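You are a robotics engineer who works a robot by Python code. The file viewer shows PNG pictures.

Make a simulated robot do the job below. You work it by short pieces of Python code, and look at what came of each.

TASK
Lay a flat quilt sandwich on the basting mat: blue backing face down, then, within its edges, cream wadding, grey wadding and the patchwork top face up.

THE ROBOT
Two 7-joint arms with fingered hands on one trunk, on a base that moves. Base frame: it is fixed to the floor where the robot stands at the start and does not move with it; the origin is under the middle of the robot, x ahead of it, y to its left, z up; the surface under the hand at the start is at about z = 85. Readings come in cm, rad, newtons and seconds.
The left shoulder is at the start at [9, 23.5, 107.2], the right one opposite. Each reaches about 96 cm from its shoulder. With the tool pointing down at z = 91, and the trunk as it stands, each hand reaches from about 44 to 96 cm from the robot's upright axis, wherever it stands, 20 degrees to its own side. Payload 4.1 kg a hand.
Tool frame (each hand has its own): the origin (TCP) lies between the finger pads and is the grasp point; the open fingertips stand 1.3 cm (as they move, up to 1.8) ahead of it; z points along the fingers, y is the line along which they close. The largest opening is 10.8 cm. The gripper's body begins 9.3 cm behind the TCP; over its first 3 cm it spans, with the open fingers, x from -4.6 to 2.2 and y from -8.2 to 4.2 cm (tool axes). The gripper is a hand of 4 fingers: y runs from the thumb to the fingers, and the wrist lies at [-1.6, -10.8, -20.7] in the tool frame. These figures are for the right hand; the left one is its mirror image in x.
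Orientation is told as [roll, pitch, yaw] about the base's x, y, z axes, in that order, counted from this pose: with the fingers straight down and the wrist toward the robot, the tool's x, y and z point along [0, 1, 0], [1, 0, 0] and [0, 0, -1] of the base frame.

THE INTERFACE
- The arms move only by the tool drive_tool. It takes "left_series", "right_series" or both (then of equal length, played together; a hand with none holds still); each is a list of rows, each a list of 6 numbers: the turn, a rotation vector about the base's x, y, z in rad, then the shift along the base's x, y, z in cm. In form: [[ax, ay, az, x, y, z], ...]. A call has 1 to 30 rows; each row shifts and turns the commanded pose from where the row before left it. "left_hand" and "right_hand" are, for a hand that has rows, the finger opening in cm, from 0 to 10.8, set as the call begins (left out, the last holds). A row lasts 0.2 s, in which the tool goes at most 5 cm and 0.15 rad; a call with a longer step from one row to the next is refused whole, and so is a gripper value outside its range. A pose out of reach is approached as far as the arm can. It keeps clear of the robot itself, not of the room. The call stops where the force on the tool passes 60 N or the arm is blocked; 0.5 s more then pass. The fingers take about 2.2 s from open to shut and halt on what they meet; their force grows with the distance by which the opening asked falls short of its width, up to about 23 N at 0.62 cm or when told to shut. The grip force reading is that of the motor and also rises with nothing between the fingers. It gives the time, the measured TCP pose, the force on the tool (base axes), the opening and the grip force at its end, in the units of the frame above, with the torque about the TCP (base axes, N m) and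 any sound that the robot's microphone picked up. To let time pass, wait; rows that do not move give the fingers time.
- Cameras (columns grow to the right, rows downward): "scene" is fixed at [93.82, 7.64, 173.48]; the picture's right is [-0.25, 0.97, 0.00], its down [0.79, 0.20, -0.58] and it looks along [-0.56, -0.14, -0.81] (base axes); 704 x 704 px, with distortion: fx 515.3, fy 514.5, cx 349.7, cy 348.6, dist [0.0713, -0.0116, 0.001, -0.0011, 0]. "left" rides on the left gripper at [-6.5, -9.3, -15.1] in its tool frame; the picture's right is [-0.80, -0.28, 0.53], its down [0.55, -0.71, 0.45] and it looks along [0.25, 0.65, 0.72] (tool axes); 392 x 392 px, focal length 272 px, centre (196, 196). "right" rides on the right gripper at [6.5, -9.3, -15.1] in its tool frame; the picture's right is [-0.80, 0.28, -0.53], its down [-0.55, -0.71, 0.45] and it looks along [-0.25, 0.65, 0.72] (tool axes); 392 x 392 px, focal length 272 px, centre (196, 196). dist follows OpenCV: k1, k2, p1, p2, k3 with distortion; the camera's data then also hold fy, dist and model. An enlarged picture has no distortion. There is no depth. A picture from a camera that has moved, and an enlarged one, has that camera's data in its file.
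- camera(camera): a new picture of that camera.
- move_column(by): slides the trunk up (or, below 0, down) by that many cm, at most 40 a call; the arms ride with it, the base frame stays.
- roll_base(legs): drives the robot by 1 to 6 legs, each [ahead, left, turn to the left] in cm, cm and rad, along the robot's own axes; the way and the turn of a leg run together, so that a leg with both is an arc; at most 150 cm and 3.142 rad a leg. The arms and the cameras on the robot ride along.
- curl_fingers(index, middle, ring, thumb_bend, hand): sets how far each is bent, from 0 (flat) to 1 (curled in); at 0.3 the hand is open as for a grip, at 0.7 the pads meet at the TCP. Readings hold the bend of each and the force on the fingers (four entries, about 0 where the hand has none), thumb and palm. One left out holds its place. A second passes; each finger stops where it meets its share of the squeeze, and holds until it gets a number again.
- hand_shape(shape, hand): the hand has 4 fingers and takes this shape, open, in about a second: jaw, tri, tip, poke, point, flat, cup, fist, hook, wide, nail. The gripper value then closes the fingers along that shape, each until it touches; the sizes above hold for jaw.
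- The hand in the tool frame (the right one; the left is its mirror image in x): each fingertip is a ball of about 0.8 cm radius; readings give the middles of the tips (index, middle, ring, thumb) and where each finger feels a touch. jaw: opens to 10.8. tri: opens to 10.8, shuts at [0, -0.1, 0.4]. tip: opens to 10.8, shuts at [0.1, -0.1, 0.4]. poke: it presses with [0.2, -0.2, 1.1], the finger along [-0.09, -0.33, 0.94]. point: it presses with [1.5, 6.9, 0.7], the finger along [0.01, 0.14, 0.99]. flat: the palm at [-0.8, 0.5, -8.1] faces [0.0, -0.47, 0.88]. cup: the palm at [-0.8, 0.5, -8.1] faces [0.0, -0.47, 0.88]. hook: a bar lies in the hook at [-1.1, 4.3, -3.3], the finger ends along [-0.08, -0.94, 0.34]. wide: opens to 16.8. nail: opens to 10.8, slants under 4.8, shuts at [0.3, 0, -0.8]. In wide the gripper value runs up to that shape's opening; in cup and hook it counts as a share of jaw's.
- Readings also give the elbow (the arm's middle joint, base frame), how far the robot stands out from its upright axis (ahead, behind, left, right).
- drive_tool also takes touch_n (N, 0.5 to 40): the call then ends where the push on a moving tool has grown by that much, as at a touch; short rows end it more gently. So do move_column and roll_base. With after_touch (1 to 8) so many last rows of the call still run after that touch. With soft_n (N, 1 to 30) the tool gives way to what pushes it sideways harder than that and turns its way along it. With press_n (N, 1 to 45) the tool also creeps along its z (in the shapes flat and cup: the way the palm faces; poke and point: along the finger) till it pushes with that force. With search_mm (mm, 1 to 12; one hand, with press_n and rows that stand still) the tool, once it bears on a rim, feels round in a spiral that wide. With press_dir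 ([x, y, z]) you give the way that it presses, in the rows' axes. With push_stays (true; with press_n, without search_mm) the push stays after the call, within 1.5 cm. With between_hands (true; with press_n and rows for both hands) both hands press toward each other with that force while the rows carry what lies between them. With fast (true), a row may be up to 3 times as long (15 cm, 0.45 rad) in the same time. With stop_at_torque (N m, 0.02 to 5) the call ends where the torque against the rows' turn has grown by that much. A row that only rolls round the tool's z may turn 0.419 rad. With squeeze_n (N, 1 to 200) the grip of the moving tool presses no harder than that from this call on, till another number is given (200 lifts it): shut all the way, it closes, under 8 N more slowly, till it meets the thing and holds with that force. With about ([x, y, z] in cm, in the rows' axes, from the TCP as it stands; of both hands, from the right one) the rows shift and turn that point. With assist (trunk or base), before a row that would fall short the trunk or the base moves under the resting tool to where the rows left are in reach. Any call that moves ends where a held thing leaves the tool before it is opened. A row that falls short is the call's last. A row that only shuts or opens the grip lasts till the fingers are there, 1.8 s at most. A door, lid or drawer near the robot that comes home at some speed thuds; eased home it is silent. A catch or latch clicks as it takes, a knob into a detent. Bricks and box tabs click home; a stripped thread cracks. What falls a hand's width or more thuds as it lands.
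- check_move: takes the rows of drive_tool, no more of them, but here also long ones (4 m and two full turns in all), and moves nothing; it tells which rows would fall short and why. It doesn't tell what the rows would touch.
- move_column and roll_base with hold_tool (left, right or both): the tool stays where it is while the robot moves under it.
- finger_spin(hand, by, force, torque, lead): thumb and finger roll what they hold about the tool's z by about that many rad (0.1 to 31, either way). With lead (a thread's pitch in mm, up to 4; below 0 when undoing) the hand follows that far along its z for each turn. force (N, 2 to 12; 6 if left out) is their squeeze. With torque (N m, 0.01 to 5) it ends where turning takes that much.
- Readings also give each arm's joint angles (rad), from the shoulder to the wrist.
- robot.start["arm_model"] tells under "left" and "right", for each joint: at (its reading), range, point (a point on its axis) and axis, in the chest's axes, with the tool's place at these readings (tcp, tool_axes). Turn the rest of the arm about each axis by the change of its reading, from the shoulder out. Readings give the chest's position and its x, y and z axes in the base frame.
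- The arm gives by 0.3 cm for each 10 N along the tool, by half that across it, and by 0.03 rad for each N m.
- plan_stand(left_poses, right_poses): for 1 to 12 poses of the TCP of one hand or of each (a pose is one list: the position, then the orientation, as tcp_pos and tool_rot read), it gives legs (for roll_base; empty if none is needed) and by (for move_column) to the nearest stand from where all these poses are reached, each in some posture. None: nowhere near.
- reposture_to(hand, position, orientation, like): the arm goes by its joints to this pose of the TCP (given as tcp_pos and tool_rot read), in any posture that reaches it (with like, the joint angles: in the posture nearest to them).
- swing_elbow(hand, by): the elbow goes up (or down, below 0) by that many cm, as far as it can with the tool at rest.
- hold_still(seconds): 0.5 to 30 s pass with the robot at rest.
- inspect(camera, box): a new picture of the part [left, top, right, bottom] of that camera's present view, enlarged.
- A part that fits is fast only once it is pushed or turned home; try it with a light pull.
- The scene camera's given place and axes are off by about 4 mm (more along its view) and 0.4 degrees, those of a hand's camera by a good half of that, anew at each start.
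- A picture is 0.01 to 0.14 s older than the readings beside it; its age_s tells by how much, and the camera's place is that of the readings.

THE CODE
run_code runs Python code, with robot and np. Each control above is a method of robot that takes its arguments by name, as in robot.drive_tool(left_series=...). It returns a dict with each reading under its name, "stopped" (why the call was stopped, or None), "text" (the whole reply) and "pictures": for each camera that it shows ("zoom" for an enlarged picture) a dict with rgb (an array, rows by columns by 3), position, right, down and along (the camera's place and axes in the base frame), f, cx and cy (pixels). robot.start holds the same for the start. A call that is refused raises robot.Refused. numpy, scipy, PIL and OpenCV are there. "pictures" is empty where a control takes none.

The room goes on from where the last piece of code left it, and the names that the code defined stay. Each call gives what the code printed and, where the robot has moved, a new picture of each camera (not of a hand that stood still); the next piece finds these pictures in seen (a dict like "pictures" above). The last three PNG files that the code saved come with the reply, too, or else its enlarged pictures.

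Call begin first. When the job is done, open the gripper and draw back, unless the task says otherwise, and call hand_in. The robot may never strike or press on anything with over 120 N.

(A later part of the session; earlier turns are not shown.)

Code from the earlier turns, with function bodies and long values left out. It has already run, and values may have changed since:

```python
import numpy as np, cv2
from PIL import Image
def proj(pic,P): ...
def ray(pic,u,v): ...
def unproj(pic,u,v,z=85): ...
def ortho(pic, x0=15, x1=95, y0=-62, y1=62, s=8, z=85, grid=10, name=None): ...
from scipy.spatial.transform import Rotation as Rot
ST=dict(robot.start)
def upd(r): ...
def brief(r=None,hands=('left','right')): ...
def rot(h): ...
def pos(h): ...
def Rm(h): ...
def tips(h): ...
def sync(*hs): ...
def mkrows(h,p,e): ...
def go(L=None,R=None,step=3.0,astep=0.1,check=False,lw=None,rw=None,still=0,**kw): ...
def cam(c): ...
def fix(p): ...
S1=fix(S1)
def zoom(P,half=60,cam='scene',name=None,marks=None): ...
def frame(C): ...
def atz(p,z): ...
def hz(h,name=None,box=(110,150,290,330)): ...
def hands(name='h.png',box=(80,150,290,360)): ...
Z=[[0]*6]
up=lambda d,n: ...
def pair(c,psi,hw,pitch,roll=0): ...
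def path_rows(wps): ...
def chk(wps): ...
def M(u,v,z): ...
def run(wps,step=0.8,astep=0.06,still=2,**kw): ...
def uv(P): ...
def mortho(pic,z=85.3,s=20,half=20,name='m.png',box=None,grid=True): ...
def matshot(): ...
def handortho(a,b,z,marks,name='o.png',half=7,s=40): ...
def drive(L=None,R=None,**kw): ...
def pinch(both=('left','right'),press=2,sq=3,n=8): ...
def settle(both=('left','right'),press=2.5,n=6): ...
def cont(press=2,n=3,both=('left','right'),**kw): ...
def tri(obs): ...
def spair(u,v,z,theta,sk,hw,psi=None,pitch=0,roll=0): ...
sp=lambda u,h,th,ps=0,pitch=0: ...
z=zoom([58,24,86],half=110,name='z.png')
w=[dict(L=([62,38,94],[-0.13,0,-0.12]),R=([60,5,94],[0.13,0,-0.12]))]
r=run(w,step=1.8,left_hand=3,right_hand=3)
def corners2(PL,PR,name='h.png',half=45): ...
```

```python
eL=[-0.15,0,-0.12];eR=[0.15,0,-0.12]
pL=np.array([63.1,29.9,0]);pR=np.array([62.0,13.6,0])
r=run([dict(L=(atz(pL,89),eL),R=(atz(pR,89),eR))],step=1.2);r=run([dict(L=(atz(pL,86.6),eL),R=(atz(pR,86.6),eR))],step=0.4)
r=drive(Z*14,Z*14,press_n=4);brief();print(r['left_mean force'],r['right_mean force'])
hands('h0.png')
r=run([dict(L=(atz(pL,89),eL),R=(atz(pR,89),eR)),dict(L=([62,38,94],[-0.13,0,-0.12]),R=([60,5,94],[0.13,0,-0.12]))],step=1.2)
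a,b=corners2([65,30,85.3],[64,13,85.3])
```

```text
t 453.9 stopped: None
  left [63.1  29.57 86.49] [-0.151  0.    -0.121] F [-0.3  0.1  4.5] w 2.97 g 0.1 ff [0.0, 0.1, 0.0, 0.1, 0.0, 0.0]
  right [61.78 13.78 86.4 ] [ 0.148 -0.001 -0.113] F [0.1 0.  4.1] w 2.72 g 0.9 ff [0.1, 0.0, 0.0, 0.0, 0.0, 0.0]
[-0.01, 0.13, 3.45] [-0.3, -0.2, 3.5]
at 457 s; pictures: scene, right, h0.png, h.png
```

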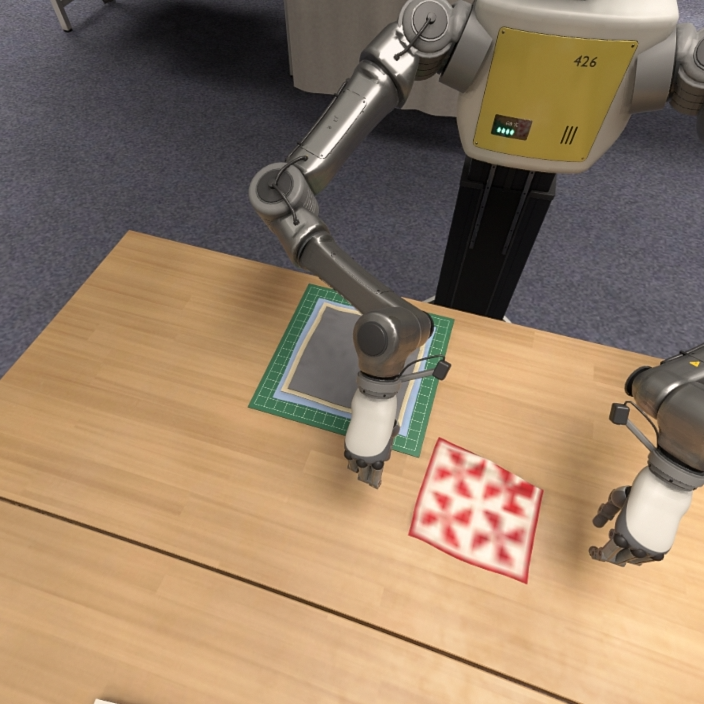

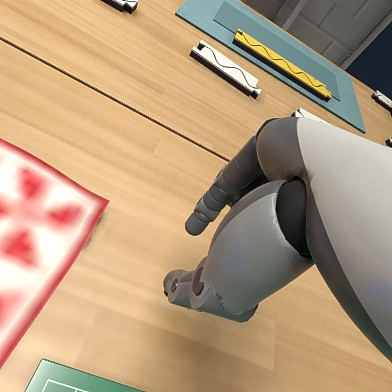

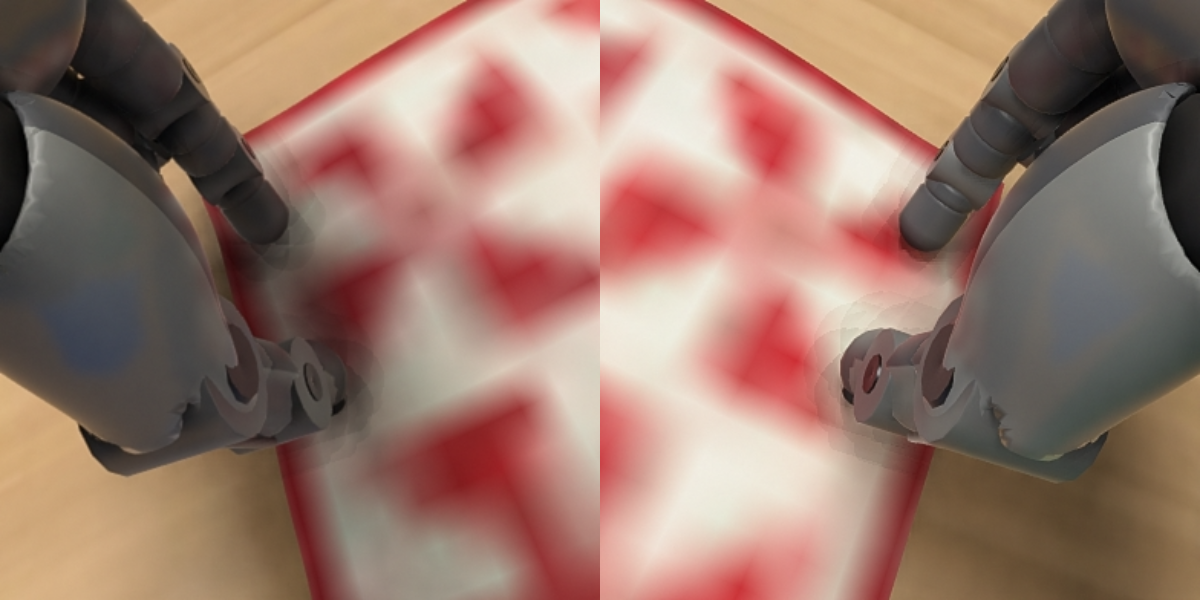

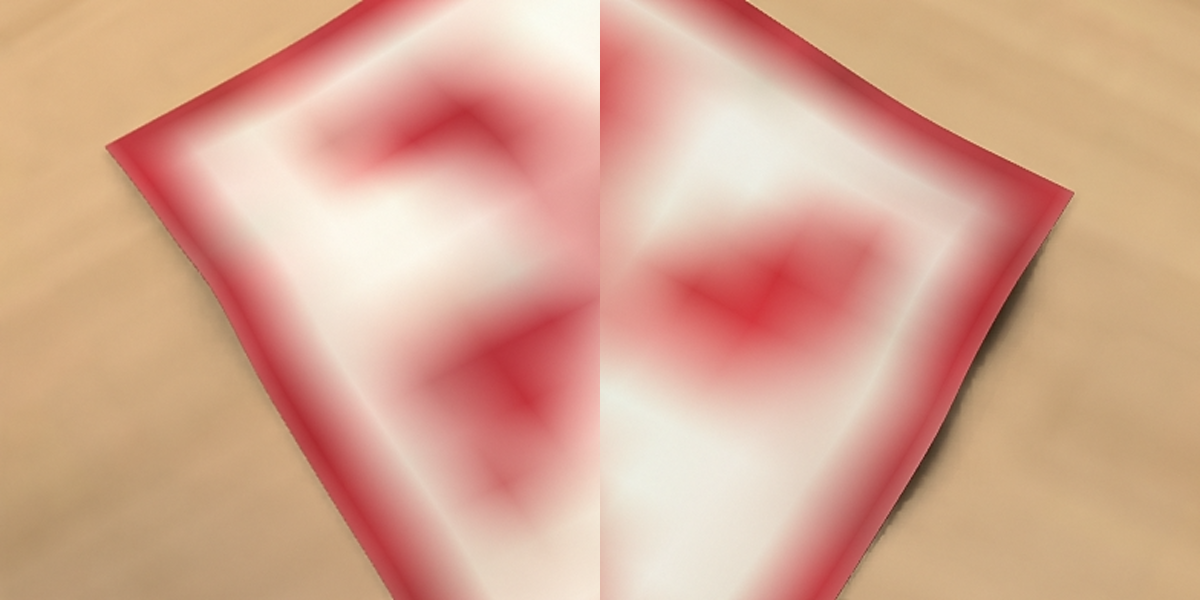

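```python
E0=unproj(S1,129,231,85);E1=unproj(S1,694,367,85);print(E0,E1,np.degrees(np.arctan2(-(E1-E0)[0],(E1-E0)[1])))
pL=np.array([61.3,29.7,0]);pR=np.array([56.0,15.0,0])
r=run([dict(L=(atz(pL,90),eL),R=(atz(pR,90),eR))],step=1.2);r=run([dict(L=(atz(pL,86.6),eL),R=(atz(pR,86.6),eR))],step=0.5)
r=drive(Z*8,Z*8,press_n=2.5);brief()
def rigid(dx,dy,dth,n):
    c=(pos('left')+pos('right'))/2;out=[]
    for h in('left','right'):
        d=pos(h)-c;d2=Rot.from_euler('z',dth).apply(d);t=d2-d+[dx,dy,0];t[2]=0
        out.append([np.r_[0,0,dth,t]/n]*n)
    return out
L,R=rigid(-16,9,0.06,24)
r=drive(L,R,press_n=2.5);brief();print(ST['left_elbow'],ST['right_elbow'])
z=zoom([42,30,86],half=110,name='z.png')
```

```text
[ 11.2151574  -68.66025515  85.        ] [19.92251834 60.56041984 85.        ] -3.8549713234062866
t 463.5 stopped: None
  left [61.35 29.66 86.25] [-0.152  0.002 -0.12 ] F [ 0.4 -0.1  1.5] w 3.07 g 0.1 ff [0.1, 0.0, 0.0, 0.0, 0.0, 0.1]
  right [56.09 14.92 86.3 ] [ 0.147  0.001 -0.126] F [-0.1  0.3  3.1] w 3.18 g 0.0 ff [0.1, 0.0, 0.0, 0.0, 0.0, 0.0]
t 468.8 stopped: None
  left [44.66 38.87 86.35] [-0.148  0.004 -0.063] F [ 0.3 -0.3  2.2] w 3.08 g 0.1 ff [0.1, 0.1, 0.0, 0.0, 0.0, 0.0]
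  right [40.59 23.78 86.23] [ 0.143  0.001 -0.067] F [-1.5 -0.2  1.6] w 3.12 g 0.0 ff [0.0, 0.0, 0.0, 0.0, 0.1, 0.0]
[12.38, 70.48, 109.65] [19.53, -12.48, 102.48]
at 469 s; pictures: scene, right, left, z.png
```

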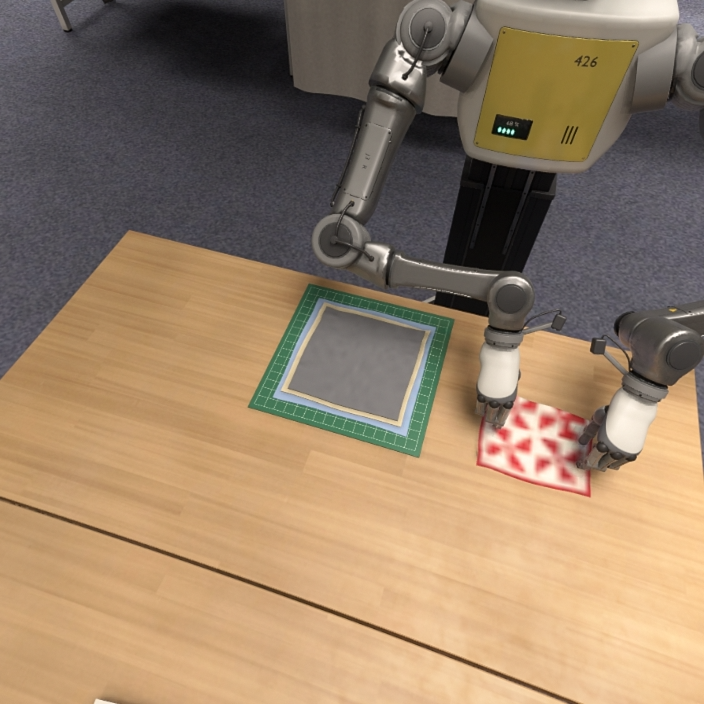

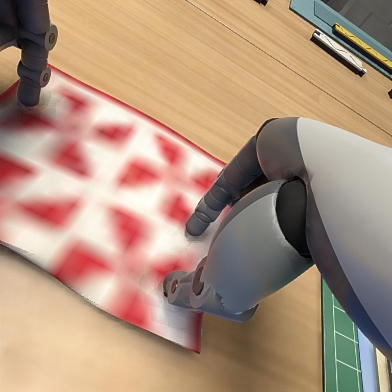

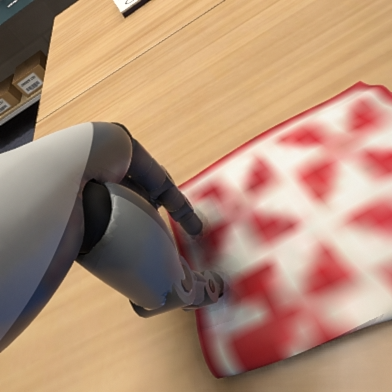

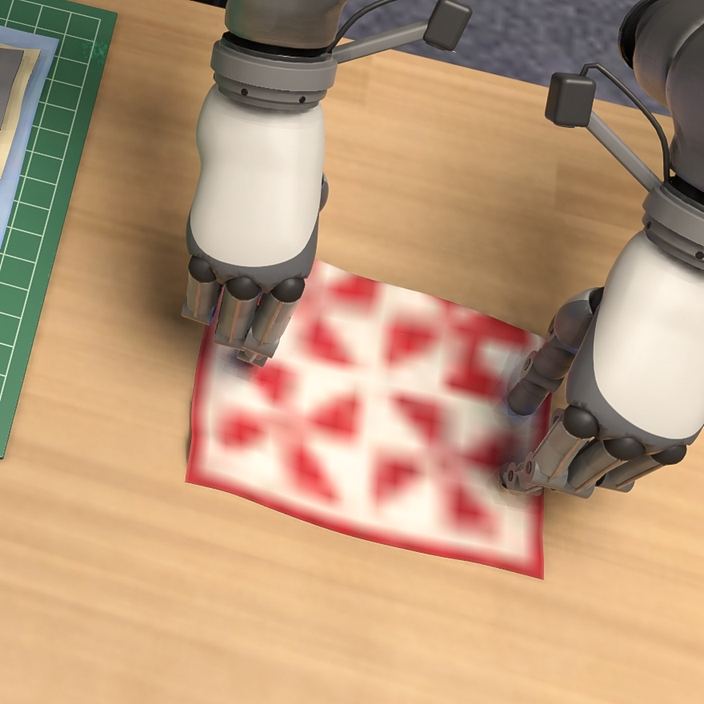

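```python
r=upd(robot.roll_base(legs=[[-20,9,0]],hold_tool='both'));print(r['stopped']);sync();brief();print(ST['robot x, y, heading'],ST['left_elbow'],ST['right_elbow'])
r=drive(Z*4,Z*4,press_n=2.5)
L,R=rigid(-16,1,0.0,24)
t=robot.check_move(left_series=[list(x) for x in L],right_series=[list(x) for x in R])['text'];print(t[:100])
if t.startswith('every'):
    r=drive(L,R,press_n=2.5);brief();print(ST['left_elbow'],ST['right_elbow'])
z=zoom([26,32,86],half=100,name='z.png')
```

```text
None
t 473.7 stopped: None
  left [45.06 38.16 86.39] [-0.147  0.    -0.073] F [ 0.3 -0.4  2. ] w 3.11 g 0.1 ff [0.1, 0.0, 0.0, 0.0, 0.0, 0.1]
  right [40.74 23.32 86.42] [ 0.146  0.003 -0.074] F [-0.2  0.2  0.1] w 3.09 g 0.1 ff [0.1, 0.0, 0.0, 0.0, 0.0, 0.1]
[-35.35, 28.43, -0.01] [6.27, 62.41, 111.3] [4.55, -4.37, 109.12]
every row is in reach
left fingertips at the last pose, as now bent (base frame): [[31.1, 38.8, 85.9
t 480.3 stopped: None
  left [28.75 38.95 86.37] [-0.146  0.001 -0.071] F [-0.1 -0.1  3.2] w 2.83 g 0.1 ff [0.1, 0.1, 0.0, 0.0, 0.1, 0.0]
  right [24.5  24.08 86.4 ] [ 0.146  0.005 -0.074] F [ 1.7 -0.2  6.1] w 2.99 g 0.0 ff [0.0, 0.1, 0.1, 0.1, 0.1, 0.0]
[-2.31, 71.87, 106.77] [-2.3, -9.53, 103.07]
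at 480 s; pictures: scene, right, left, z.png
```

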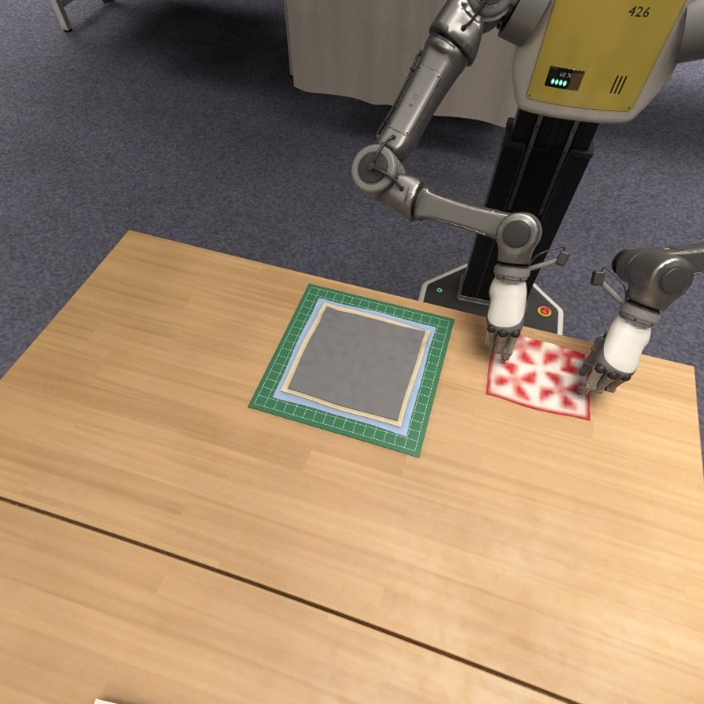

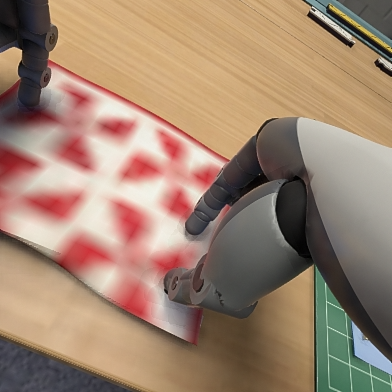

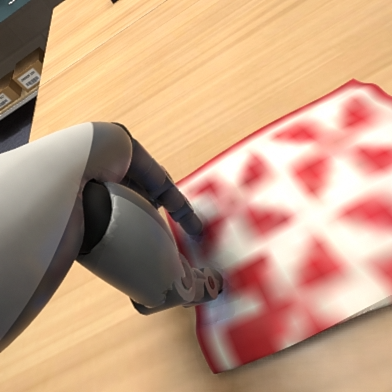

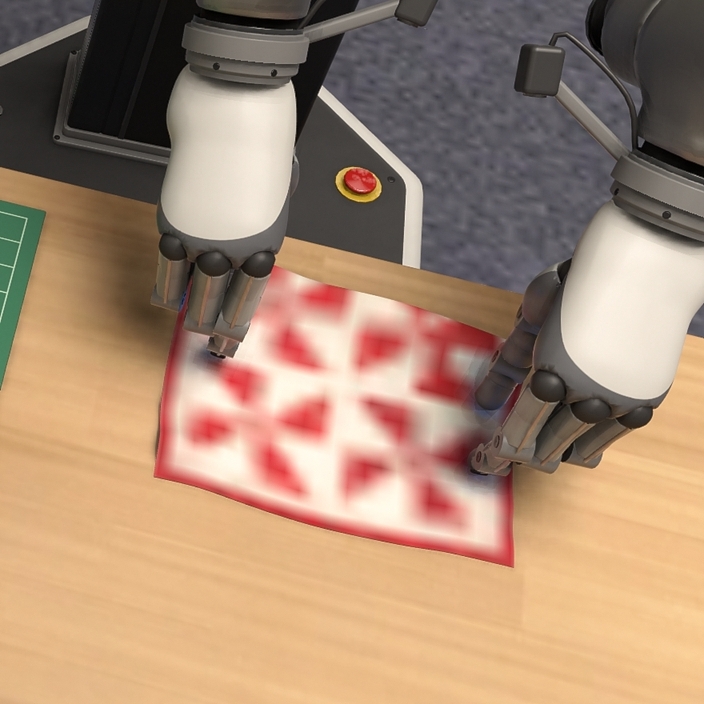

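```python
drive(None,up(0.35,2));drive(None,[[0,0,0,0.7,-0.1,0]]*5+Z*1);drive(None,up(-0.2,3))
r=drive(Z*5,Z*5,press_n=2.5);brief()
L,R=rigid(-6.3,0.4,0.0,14)
r=drive(L+Z*2,R+Z*2,press_n=2.5);brief();print(ST['left_elbow'],ST['right_elbow'])
z=zoom([22,32,86],half=100,name='z.png')
hands('h.png',box=(0,150,240,390))
```

```text
t 485.3 stopped: None
  left [28.73 38.95 86.32] [-0.146  0.003 -0.071] F [-0.3 -0.4  1.8] w 3.18 g 0.1 ff [0.1, 0.1, 0.1, 0.1, 0.0, 0.0]
  right [28.   23.71 86.46] [ 0.146  0.001 -0.074] F [-0.3  0.5  3.9] w 2.73 g 0.0 ff [0.0, 0.2, 0.0, 0.1, 0.0, 0.0]
t 489.0 stopped: None
  left [22.7  39.47 86.29] [-0.146  0.003 -0.071] F [ 0.9 -0.7  2.7] w 3.14 g 0.0 ff [0.1, 0.0, 0.0, 0.0, 0.0, 0.0]
  right [21.62 24.02 86.26] [ 0.146  0.001 -0.074] F [ 0.1 -0.3  2.5] w 2.89 g 0.2 ff [0.1, 0.0, 0.0, 0.1, 0.0, 0.1]
[-5.25, 74.02, 105.09] [-4.11, -10.23, 101.9]
at 489 s; pictures: scene, right, left, z.png, h.png
```

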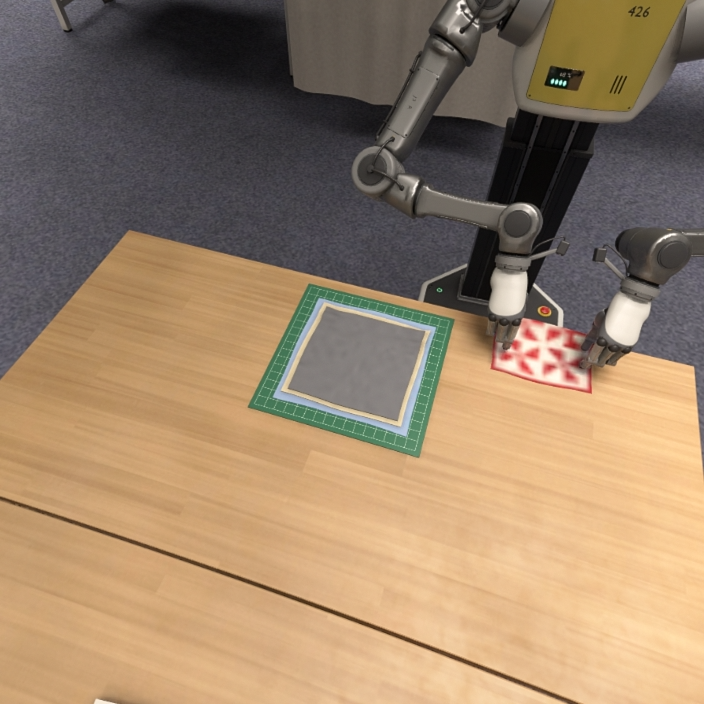

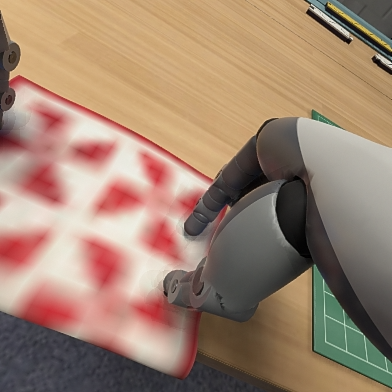

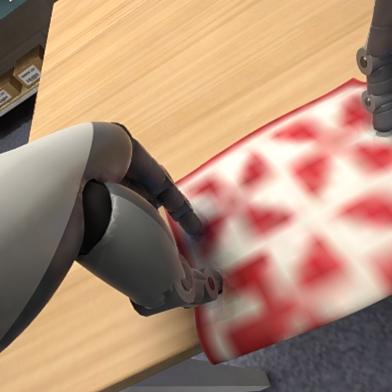

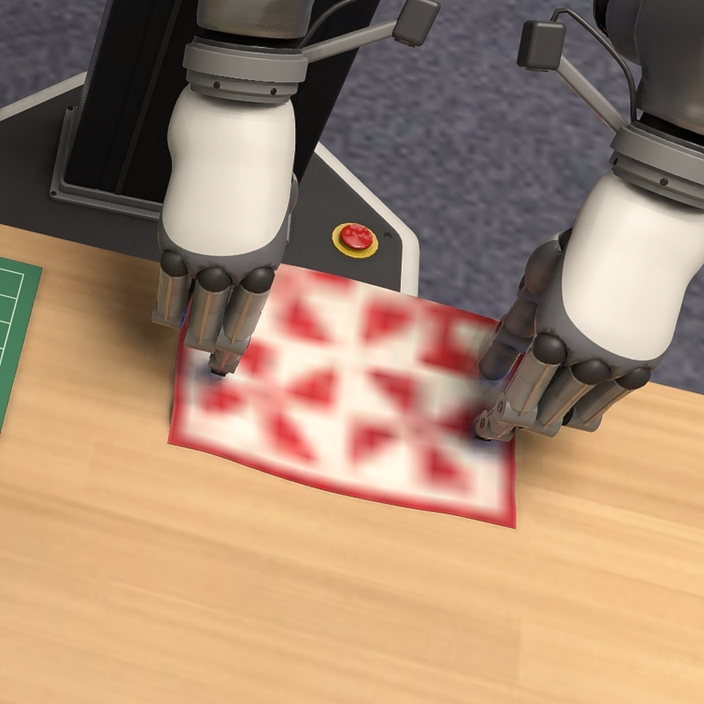

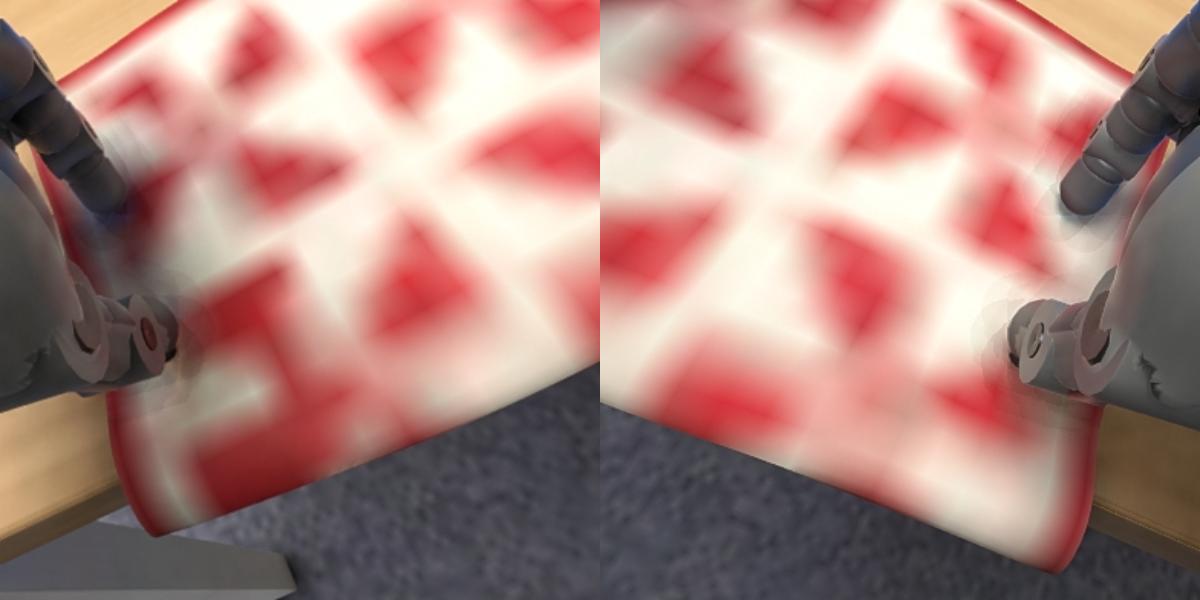

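```python
L,R=rigid(4.3,-0.3,0.0,12)
r=drive(L+Z*2,R+Z*2,press_n=2.5);brief()
z=zoom([22,32,86],half=100,name='z.png')
hands('h.png',box=(0,150,240,390))
```

```text
t 492.3 stopped: None
  left [26.98 39.26 86.3 ] [-0.146  0.001 -0.071] F [ 1.1 -0.5  2.5] w 2.95 g 0.1 ff [0.1, 0.0, 0.0, 0.1, 0.0, 0.0]
  right [26.07 23.99 86.32] [ 0.146  0.001 -0.074] F [-0.2 -0.2  3.4] w 2.71 g 0.0 ff [0.1, 0.0, 0.0, 0.1, 0.1, 0.0]
at 492 s; pictures: scene, right, left, z.png, h.png
```

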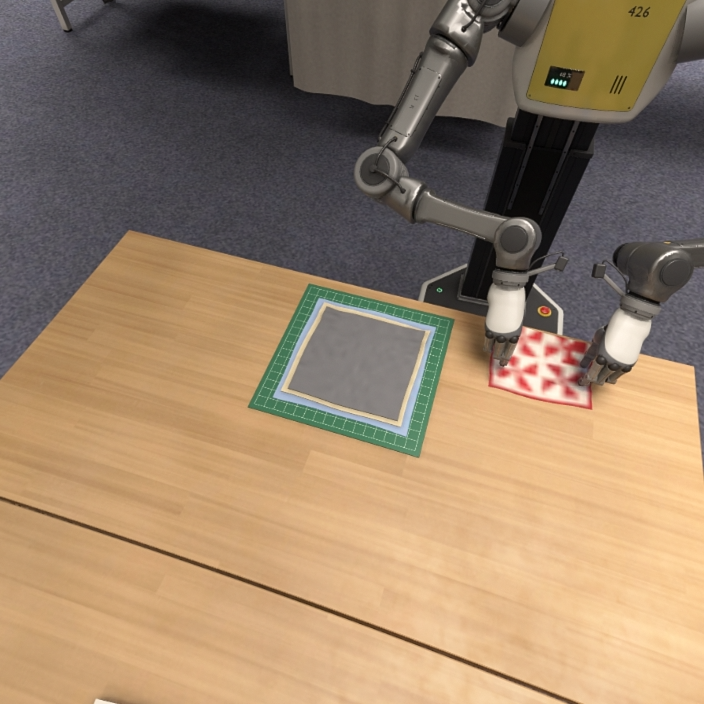

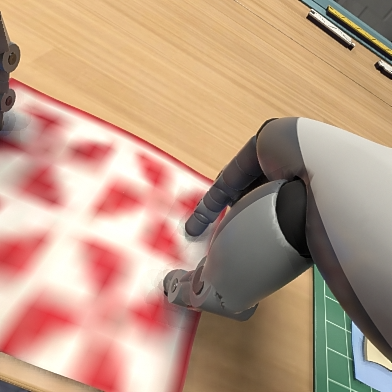

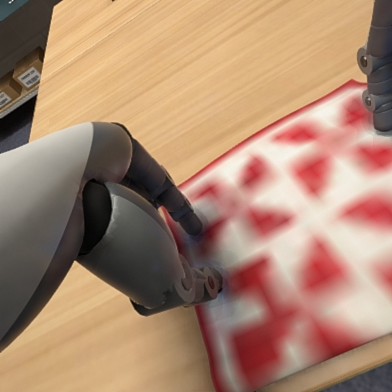

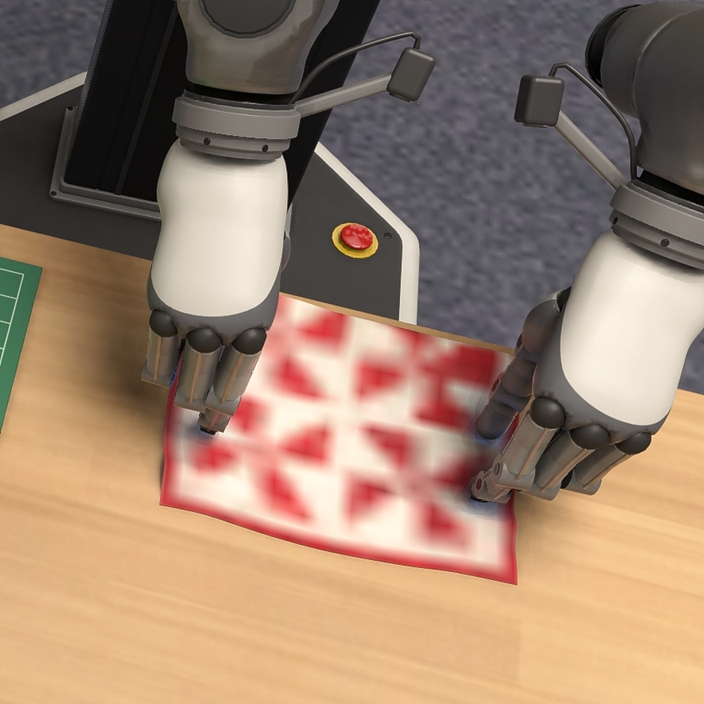

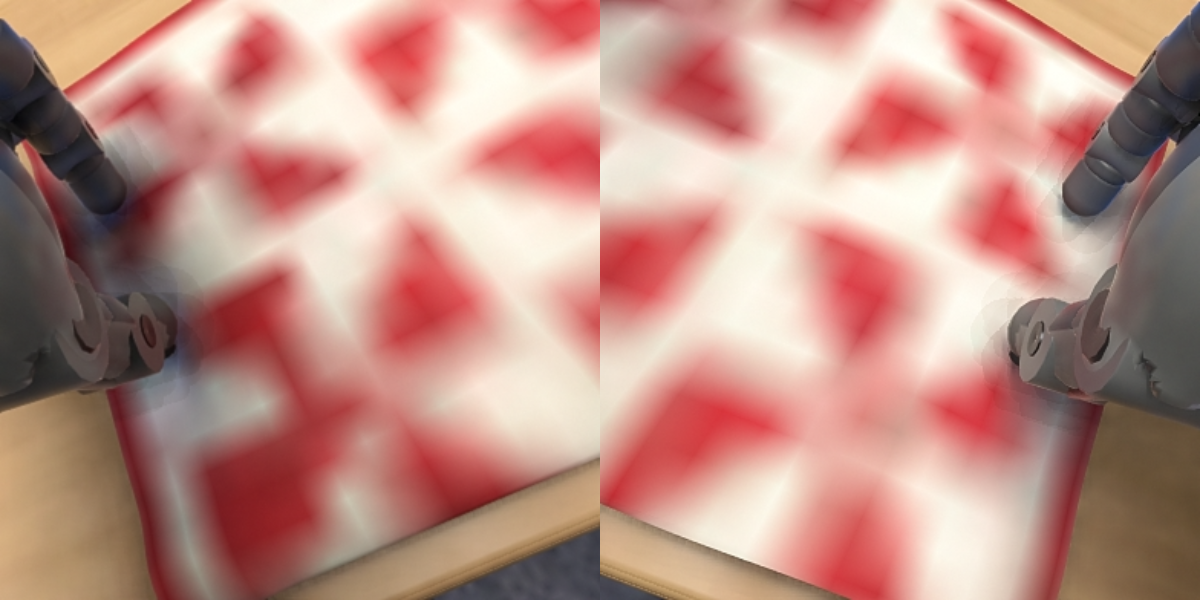

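```python
L,R=rigid(-8.2,0.5,0.0,18)
t=robot.check_move(left_series=[list(x) for x in L],right_series=[list(x) for x in R])['text'];print(t[:60])
if t.startswith('every'):
    r=drive(L+Z*3,R+Z*3,press_n=2.5);brief();print(tips('left')[0],tips('right')[0])
z=zoom([18,32,84],half=100,name='z.png')
hands('h.png',box=(0,150,240,390))
```

```text
every row is in reach
left fingertips at the last pose, as n
t 496.8 stopped: None
  left [18.63 39.64 86.41] [-0.149 -0.001 -0.072] F [ 0.9 -0.4  1.7] w 2.93 g 0.0 ff [0.0, 0.1, 0.1, 0.0, 0.0, 0.0]
  right [17.75 24.28 86.39] [ 0.146  0.001 -0.074] F [ 0.3 -0.7  2.5] w 3.09 g 0.0 ff [0.1, 0.0, 0.1, 0.0, 0.0, 0.0]
[20.94001397 39.41236869 86.00686299] [20.07762757 24.16725172 85.98203223]
at 498 s; pictures: scene, right, left, z.png, h.png
```

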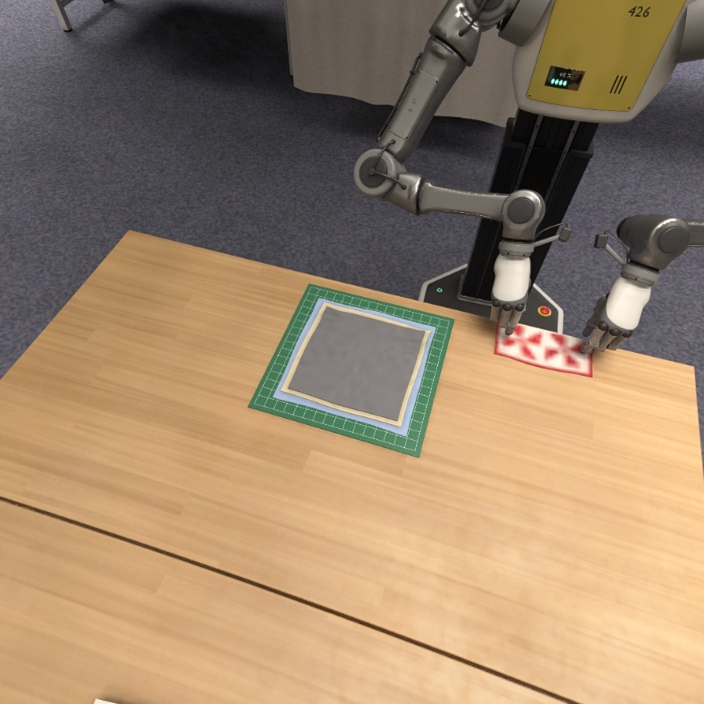

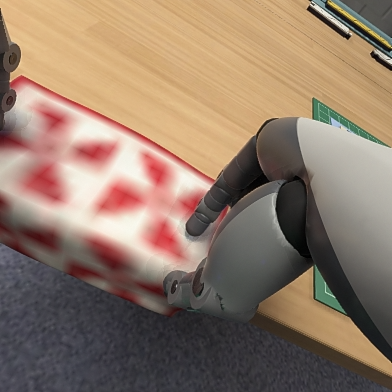

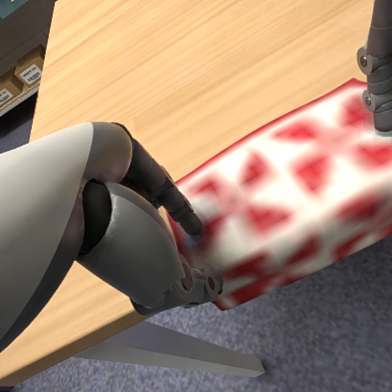

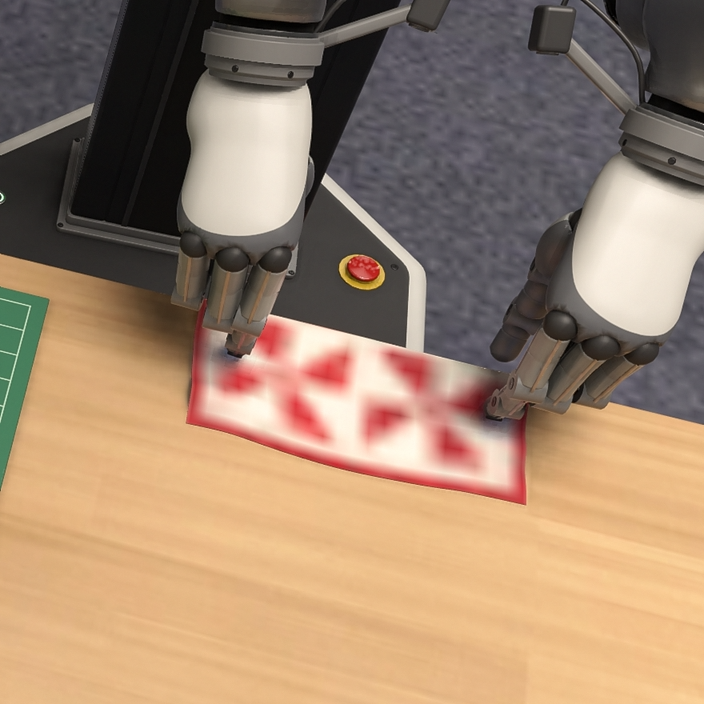

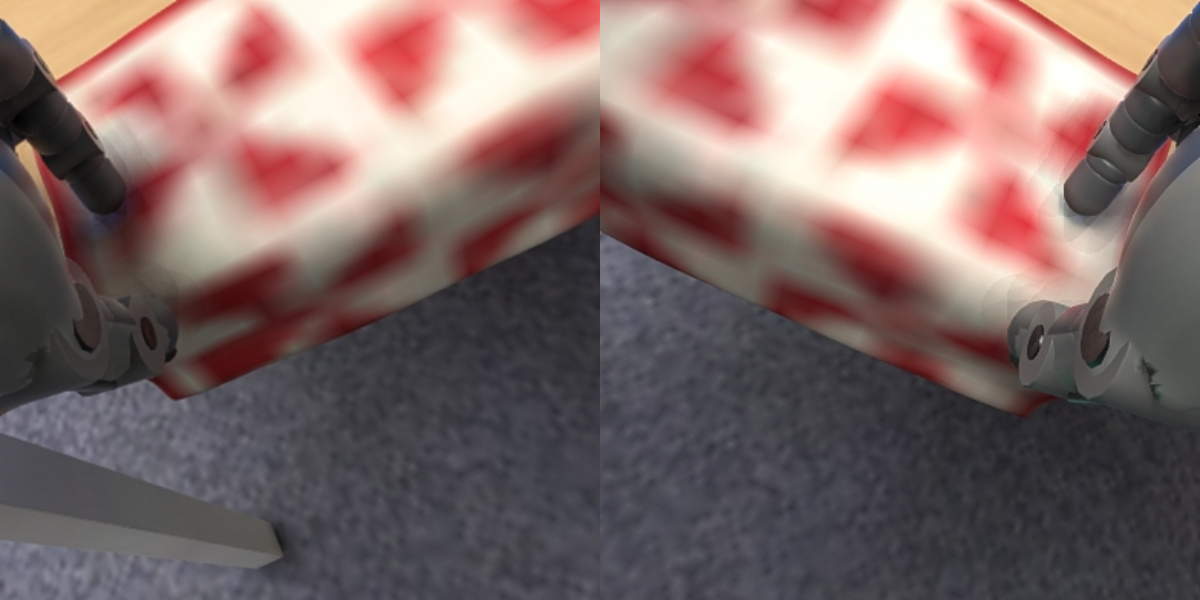

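```python
L,R=rigid(8.4,-0.55,0.0,20)
r=drive(L+Z*2,R+Z*2,press_n=2.5);brief()
z=zoom([22,32,86],half=100,name='z.png')
hands('h.png',box=(0,150,240,390))
```

```text
t 502.6 stopped: None
  left [26.93 39.24 86.31] [-0.147  0.004 -0.072] F [ 0.  -0.3  0.8] w 3.34 g 0.1 ff [0.1, 0.1, 0.0, 0.0, 0.0, 0.1]
  right [26.21 23.75 86.33] [ 0.146  0.003 -0.074] F [ 0.3 -0.5  3.1] w 2.96 g 0.1 ff [0.0, 0.0, 0.0, 0.0, 0.1, 0.1]
at 503 s; pictures: scene, right, left, z.png, h.png
```

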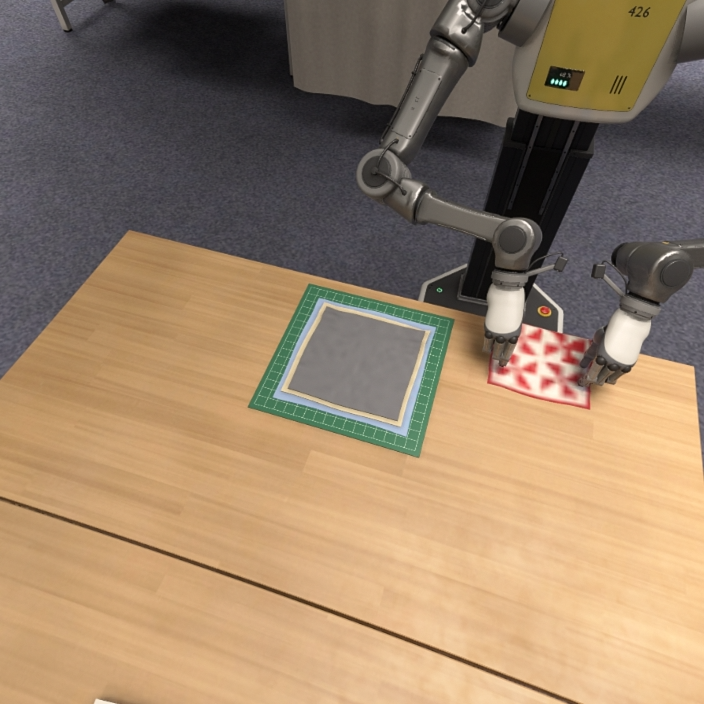

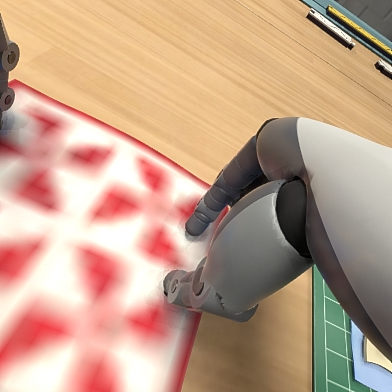

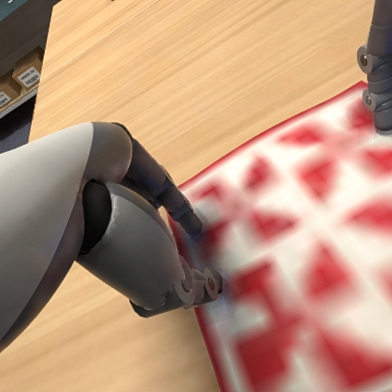

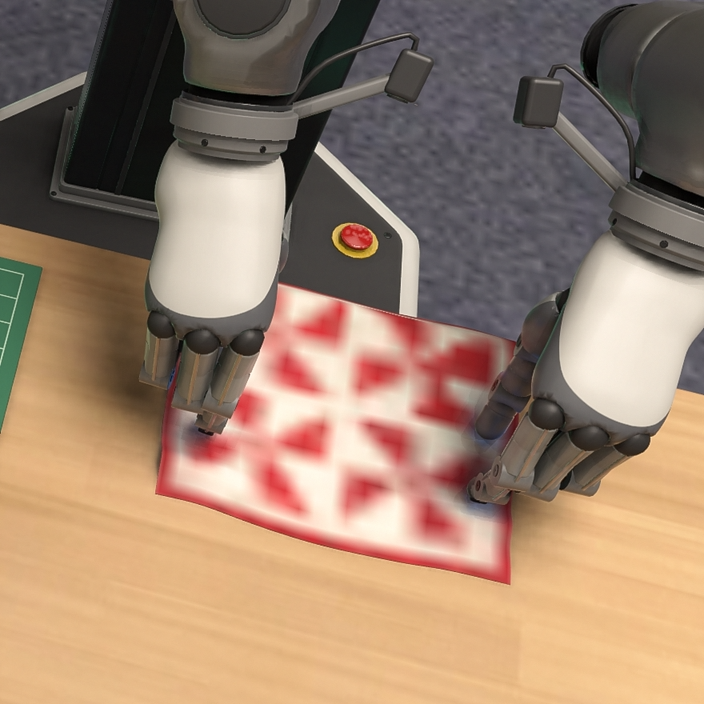

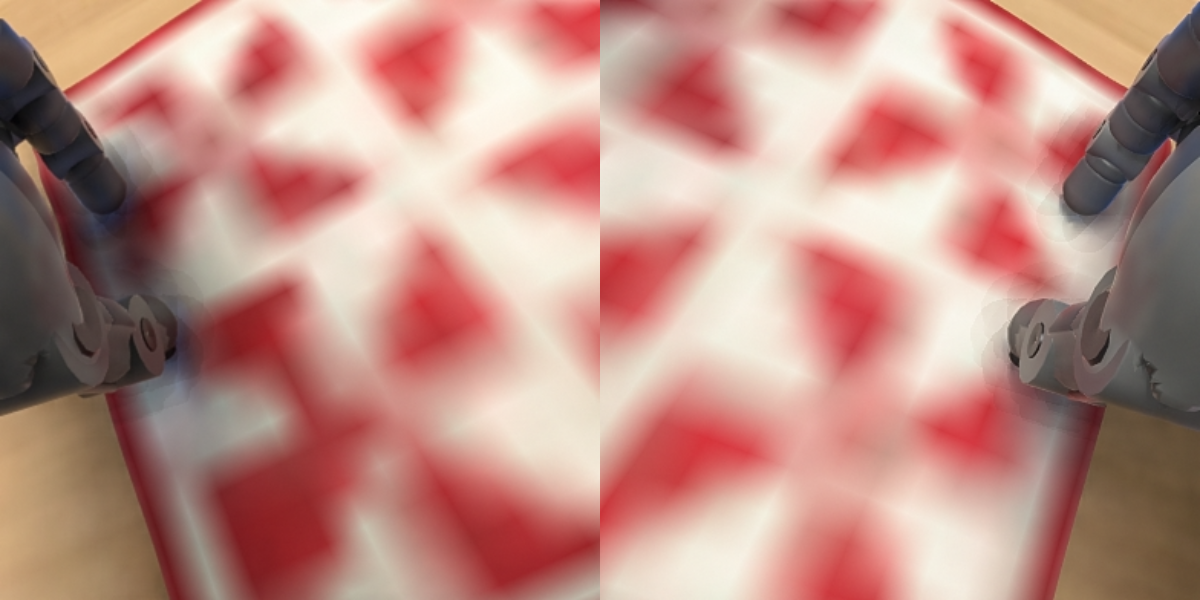

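```python
r=drive(up(0.15,4)+up(0.8,8),up(0.15,4)+up(0.8,8))
z0=zoom([24,32,85],half=90,name='z0.png')
r=upd(robot.roll_base(legs=[[-14,2,0]]));sync();brief();print(ST['robot x, y, heading'])
EY=np.radians(-3.85)
w=[pair([10,31.5,92],EY,9.5,-0.5,-0.1),pair([9,31.5,87],EY,9.5,-1.0,-0.1)]
t=chk(w);print(t[:300])
if t.startswith('every'):
    r=run(w,step=1,astep=0.06);brief();print(ST['left_elbow'],ST['right_elbow'])
z=zoom([24,32,85],half=90,name='z.png')
a,b=hands('h.png',box=(0,130,260,390))
```

```text
t 507.4 stopped: None
  left [12.97 41.6  93.28] [-0.147  0.002 -0.068] F [ 0.7 -0.6 -0.7] w 2.8 g 0.0 ff [0.0, 0.0, 0.0, 0.1, 0.1, 0.0]
  right [12.27 26.18 93.04] [ 0.147  0.002 -0.068] F [0.2 0.5 0. ] w 3.1 g 0.0 ff [0.0, 0.0, 0.1, 0.0, 0.0, 0.1]
[-49.51, 30.33, -0.014]
every row is in reach
left fingertips at the last pose, as now bent (base frame): [[11.3, 40.8, 88.6], [5.4, 42.7, 89.3], [4.7, 44.5, 89.3], [8.6, 41.2, 84.7]]
right fingertips at the last pose, as now bent (base frame): [[9.8, 21.9, 88.8], [3.8, 20.8, 89.4], [2.8, 19.0, 89.5], [7.2, 22.0, 84.9]]
t 511.4 stopped: None
  left [ 9.61 40.92 87.02] [-0.105 -1.004 -0.06 ] F [-0.1 -1.4 -0.4] w 2.8 g 0.0 ff [0.1, 0.0, 0.0, 0.0, 0.0, 0.0]
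  right [ 8.24 22.05 86.95] [ 0.105 -1.003 -0.073] F [ 0.2 -0.5  0.1] w 3.1 g 0.1 ff [0.0, 0.0, 0.0, 0.0, 0.0, 0.0]
[-31.25, 73.23, 96.23] [-26.54, -10.11, 97.34]
at 511 s; pictures: scene, right, left, z0.png, z.png, h.png
```

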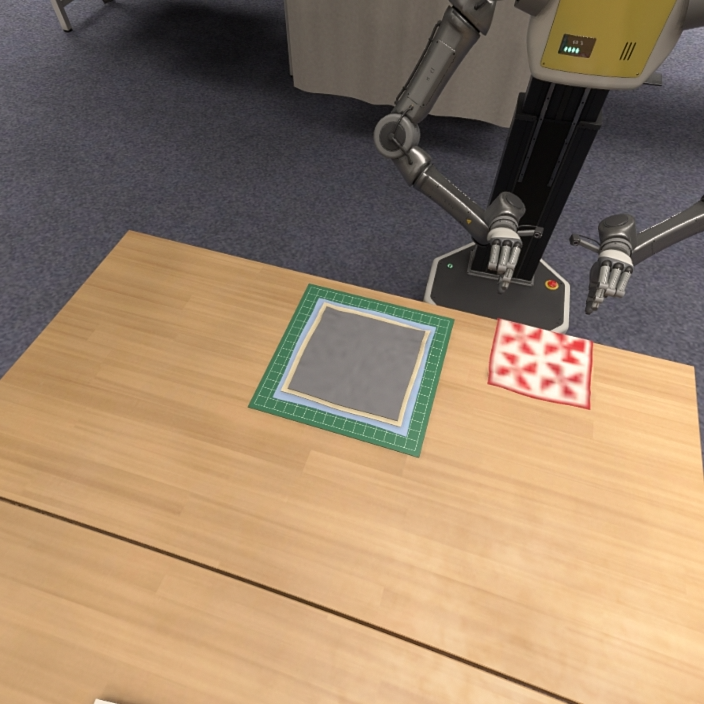

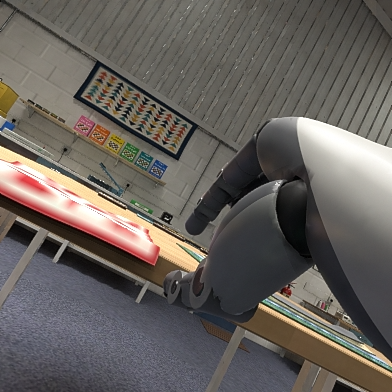

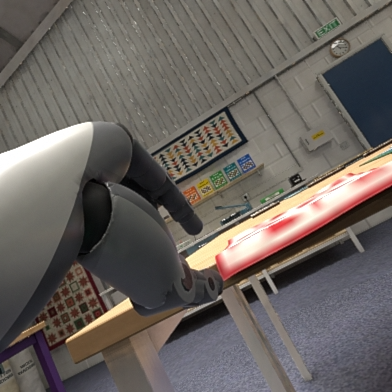

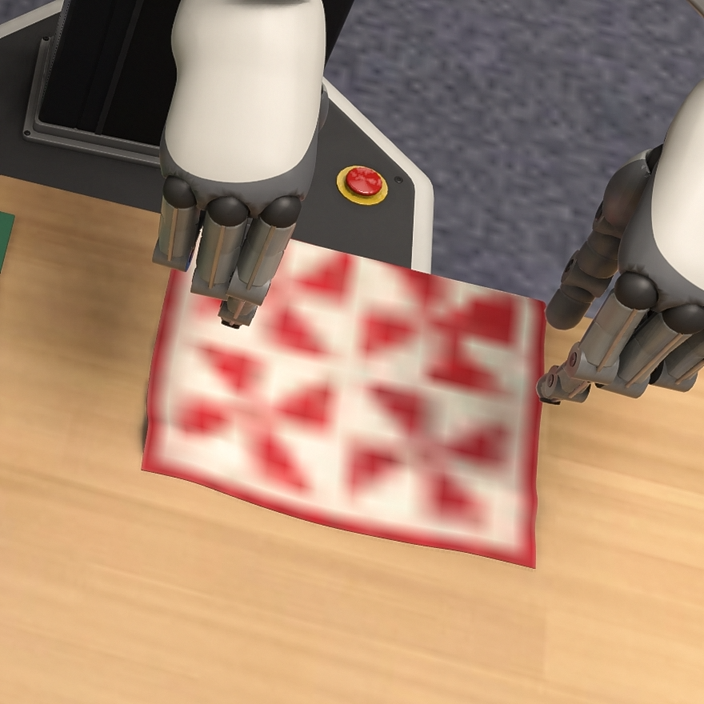

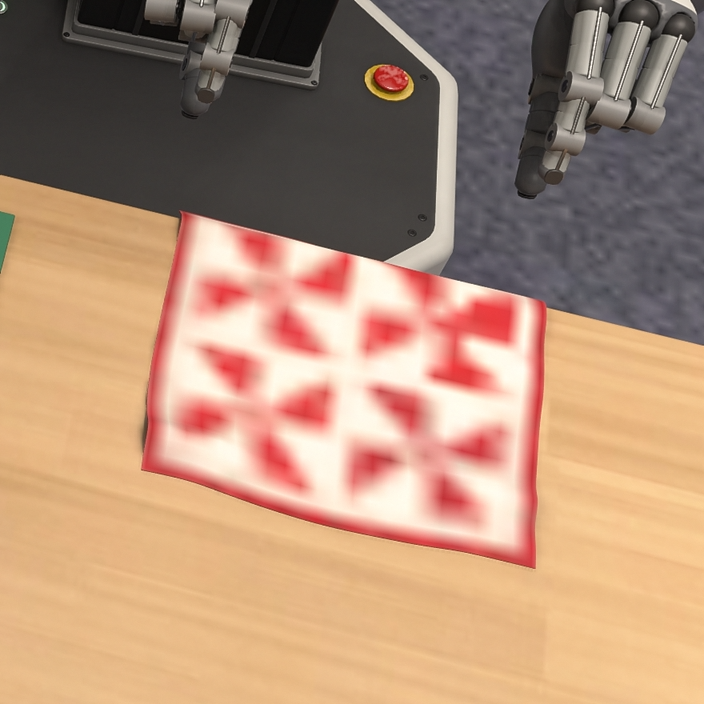

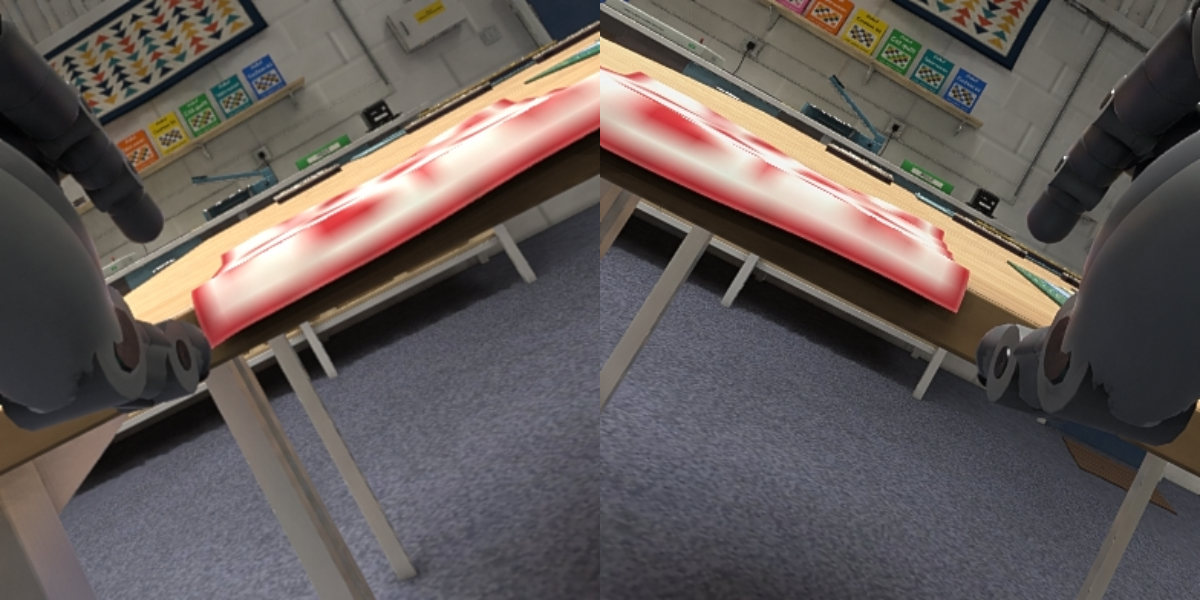

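```python
a1,b1=a,b
r=run([pair([12,31.5,94],EY,9.5,-0.5,-0.1)],step=1,astep=0.06);brief()
a2,b2=hands('h.png',box=(0,130,260,390))
```

```text
t 513.9 stopped: None
  left [12.47 40.94 93.99] [-0.097 -0.501 -0.07 ] F [0.  0.6 0.7] w 2.8 g 0.0 ff [0.1, 0.0, 0.0, 0.0, 0.0, 0.1]
  right [11.19 22.1  94.09] [ 0.095 -0.503 -0.066] F [-1.3 -0.4  0.6] w 3.1 g 0.0 ff [0.0, 0.0, 0.0, 0.0, 0.1, 0.0]
at 514 s; pictures: scene, right, left, h.png
```

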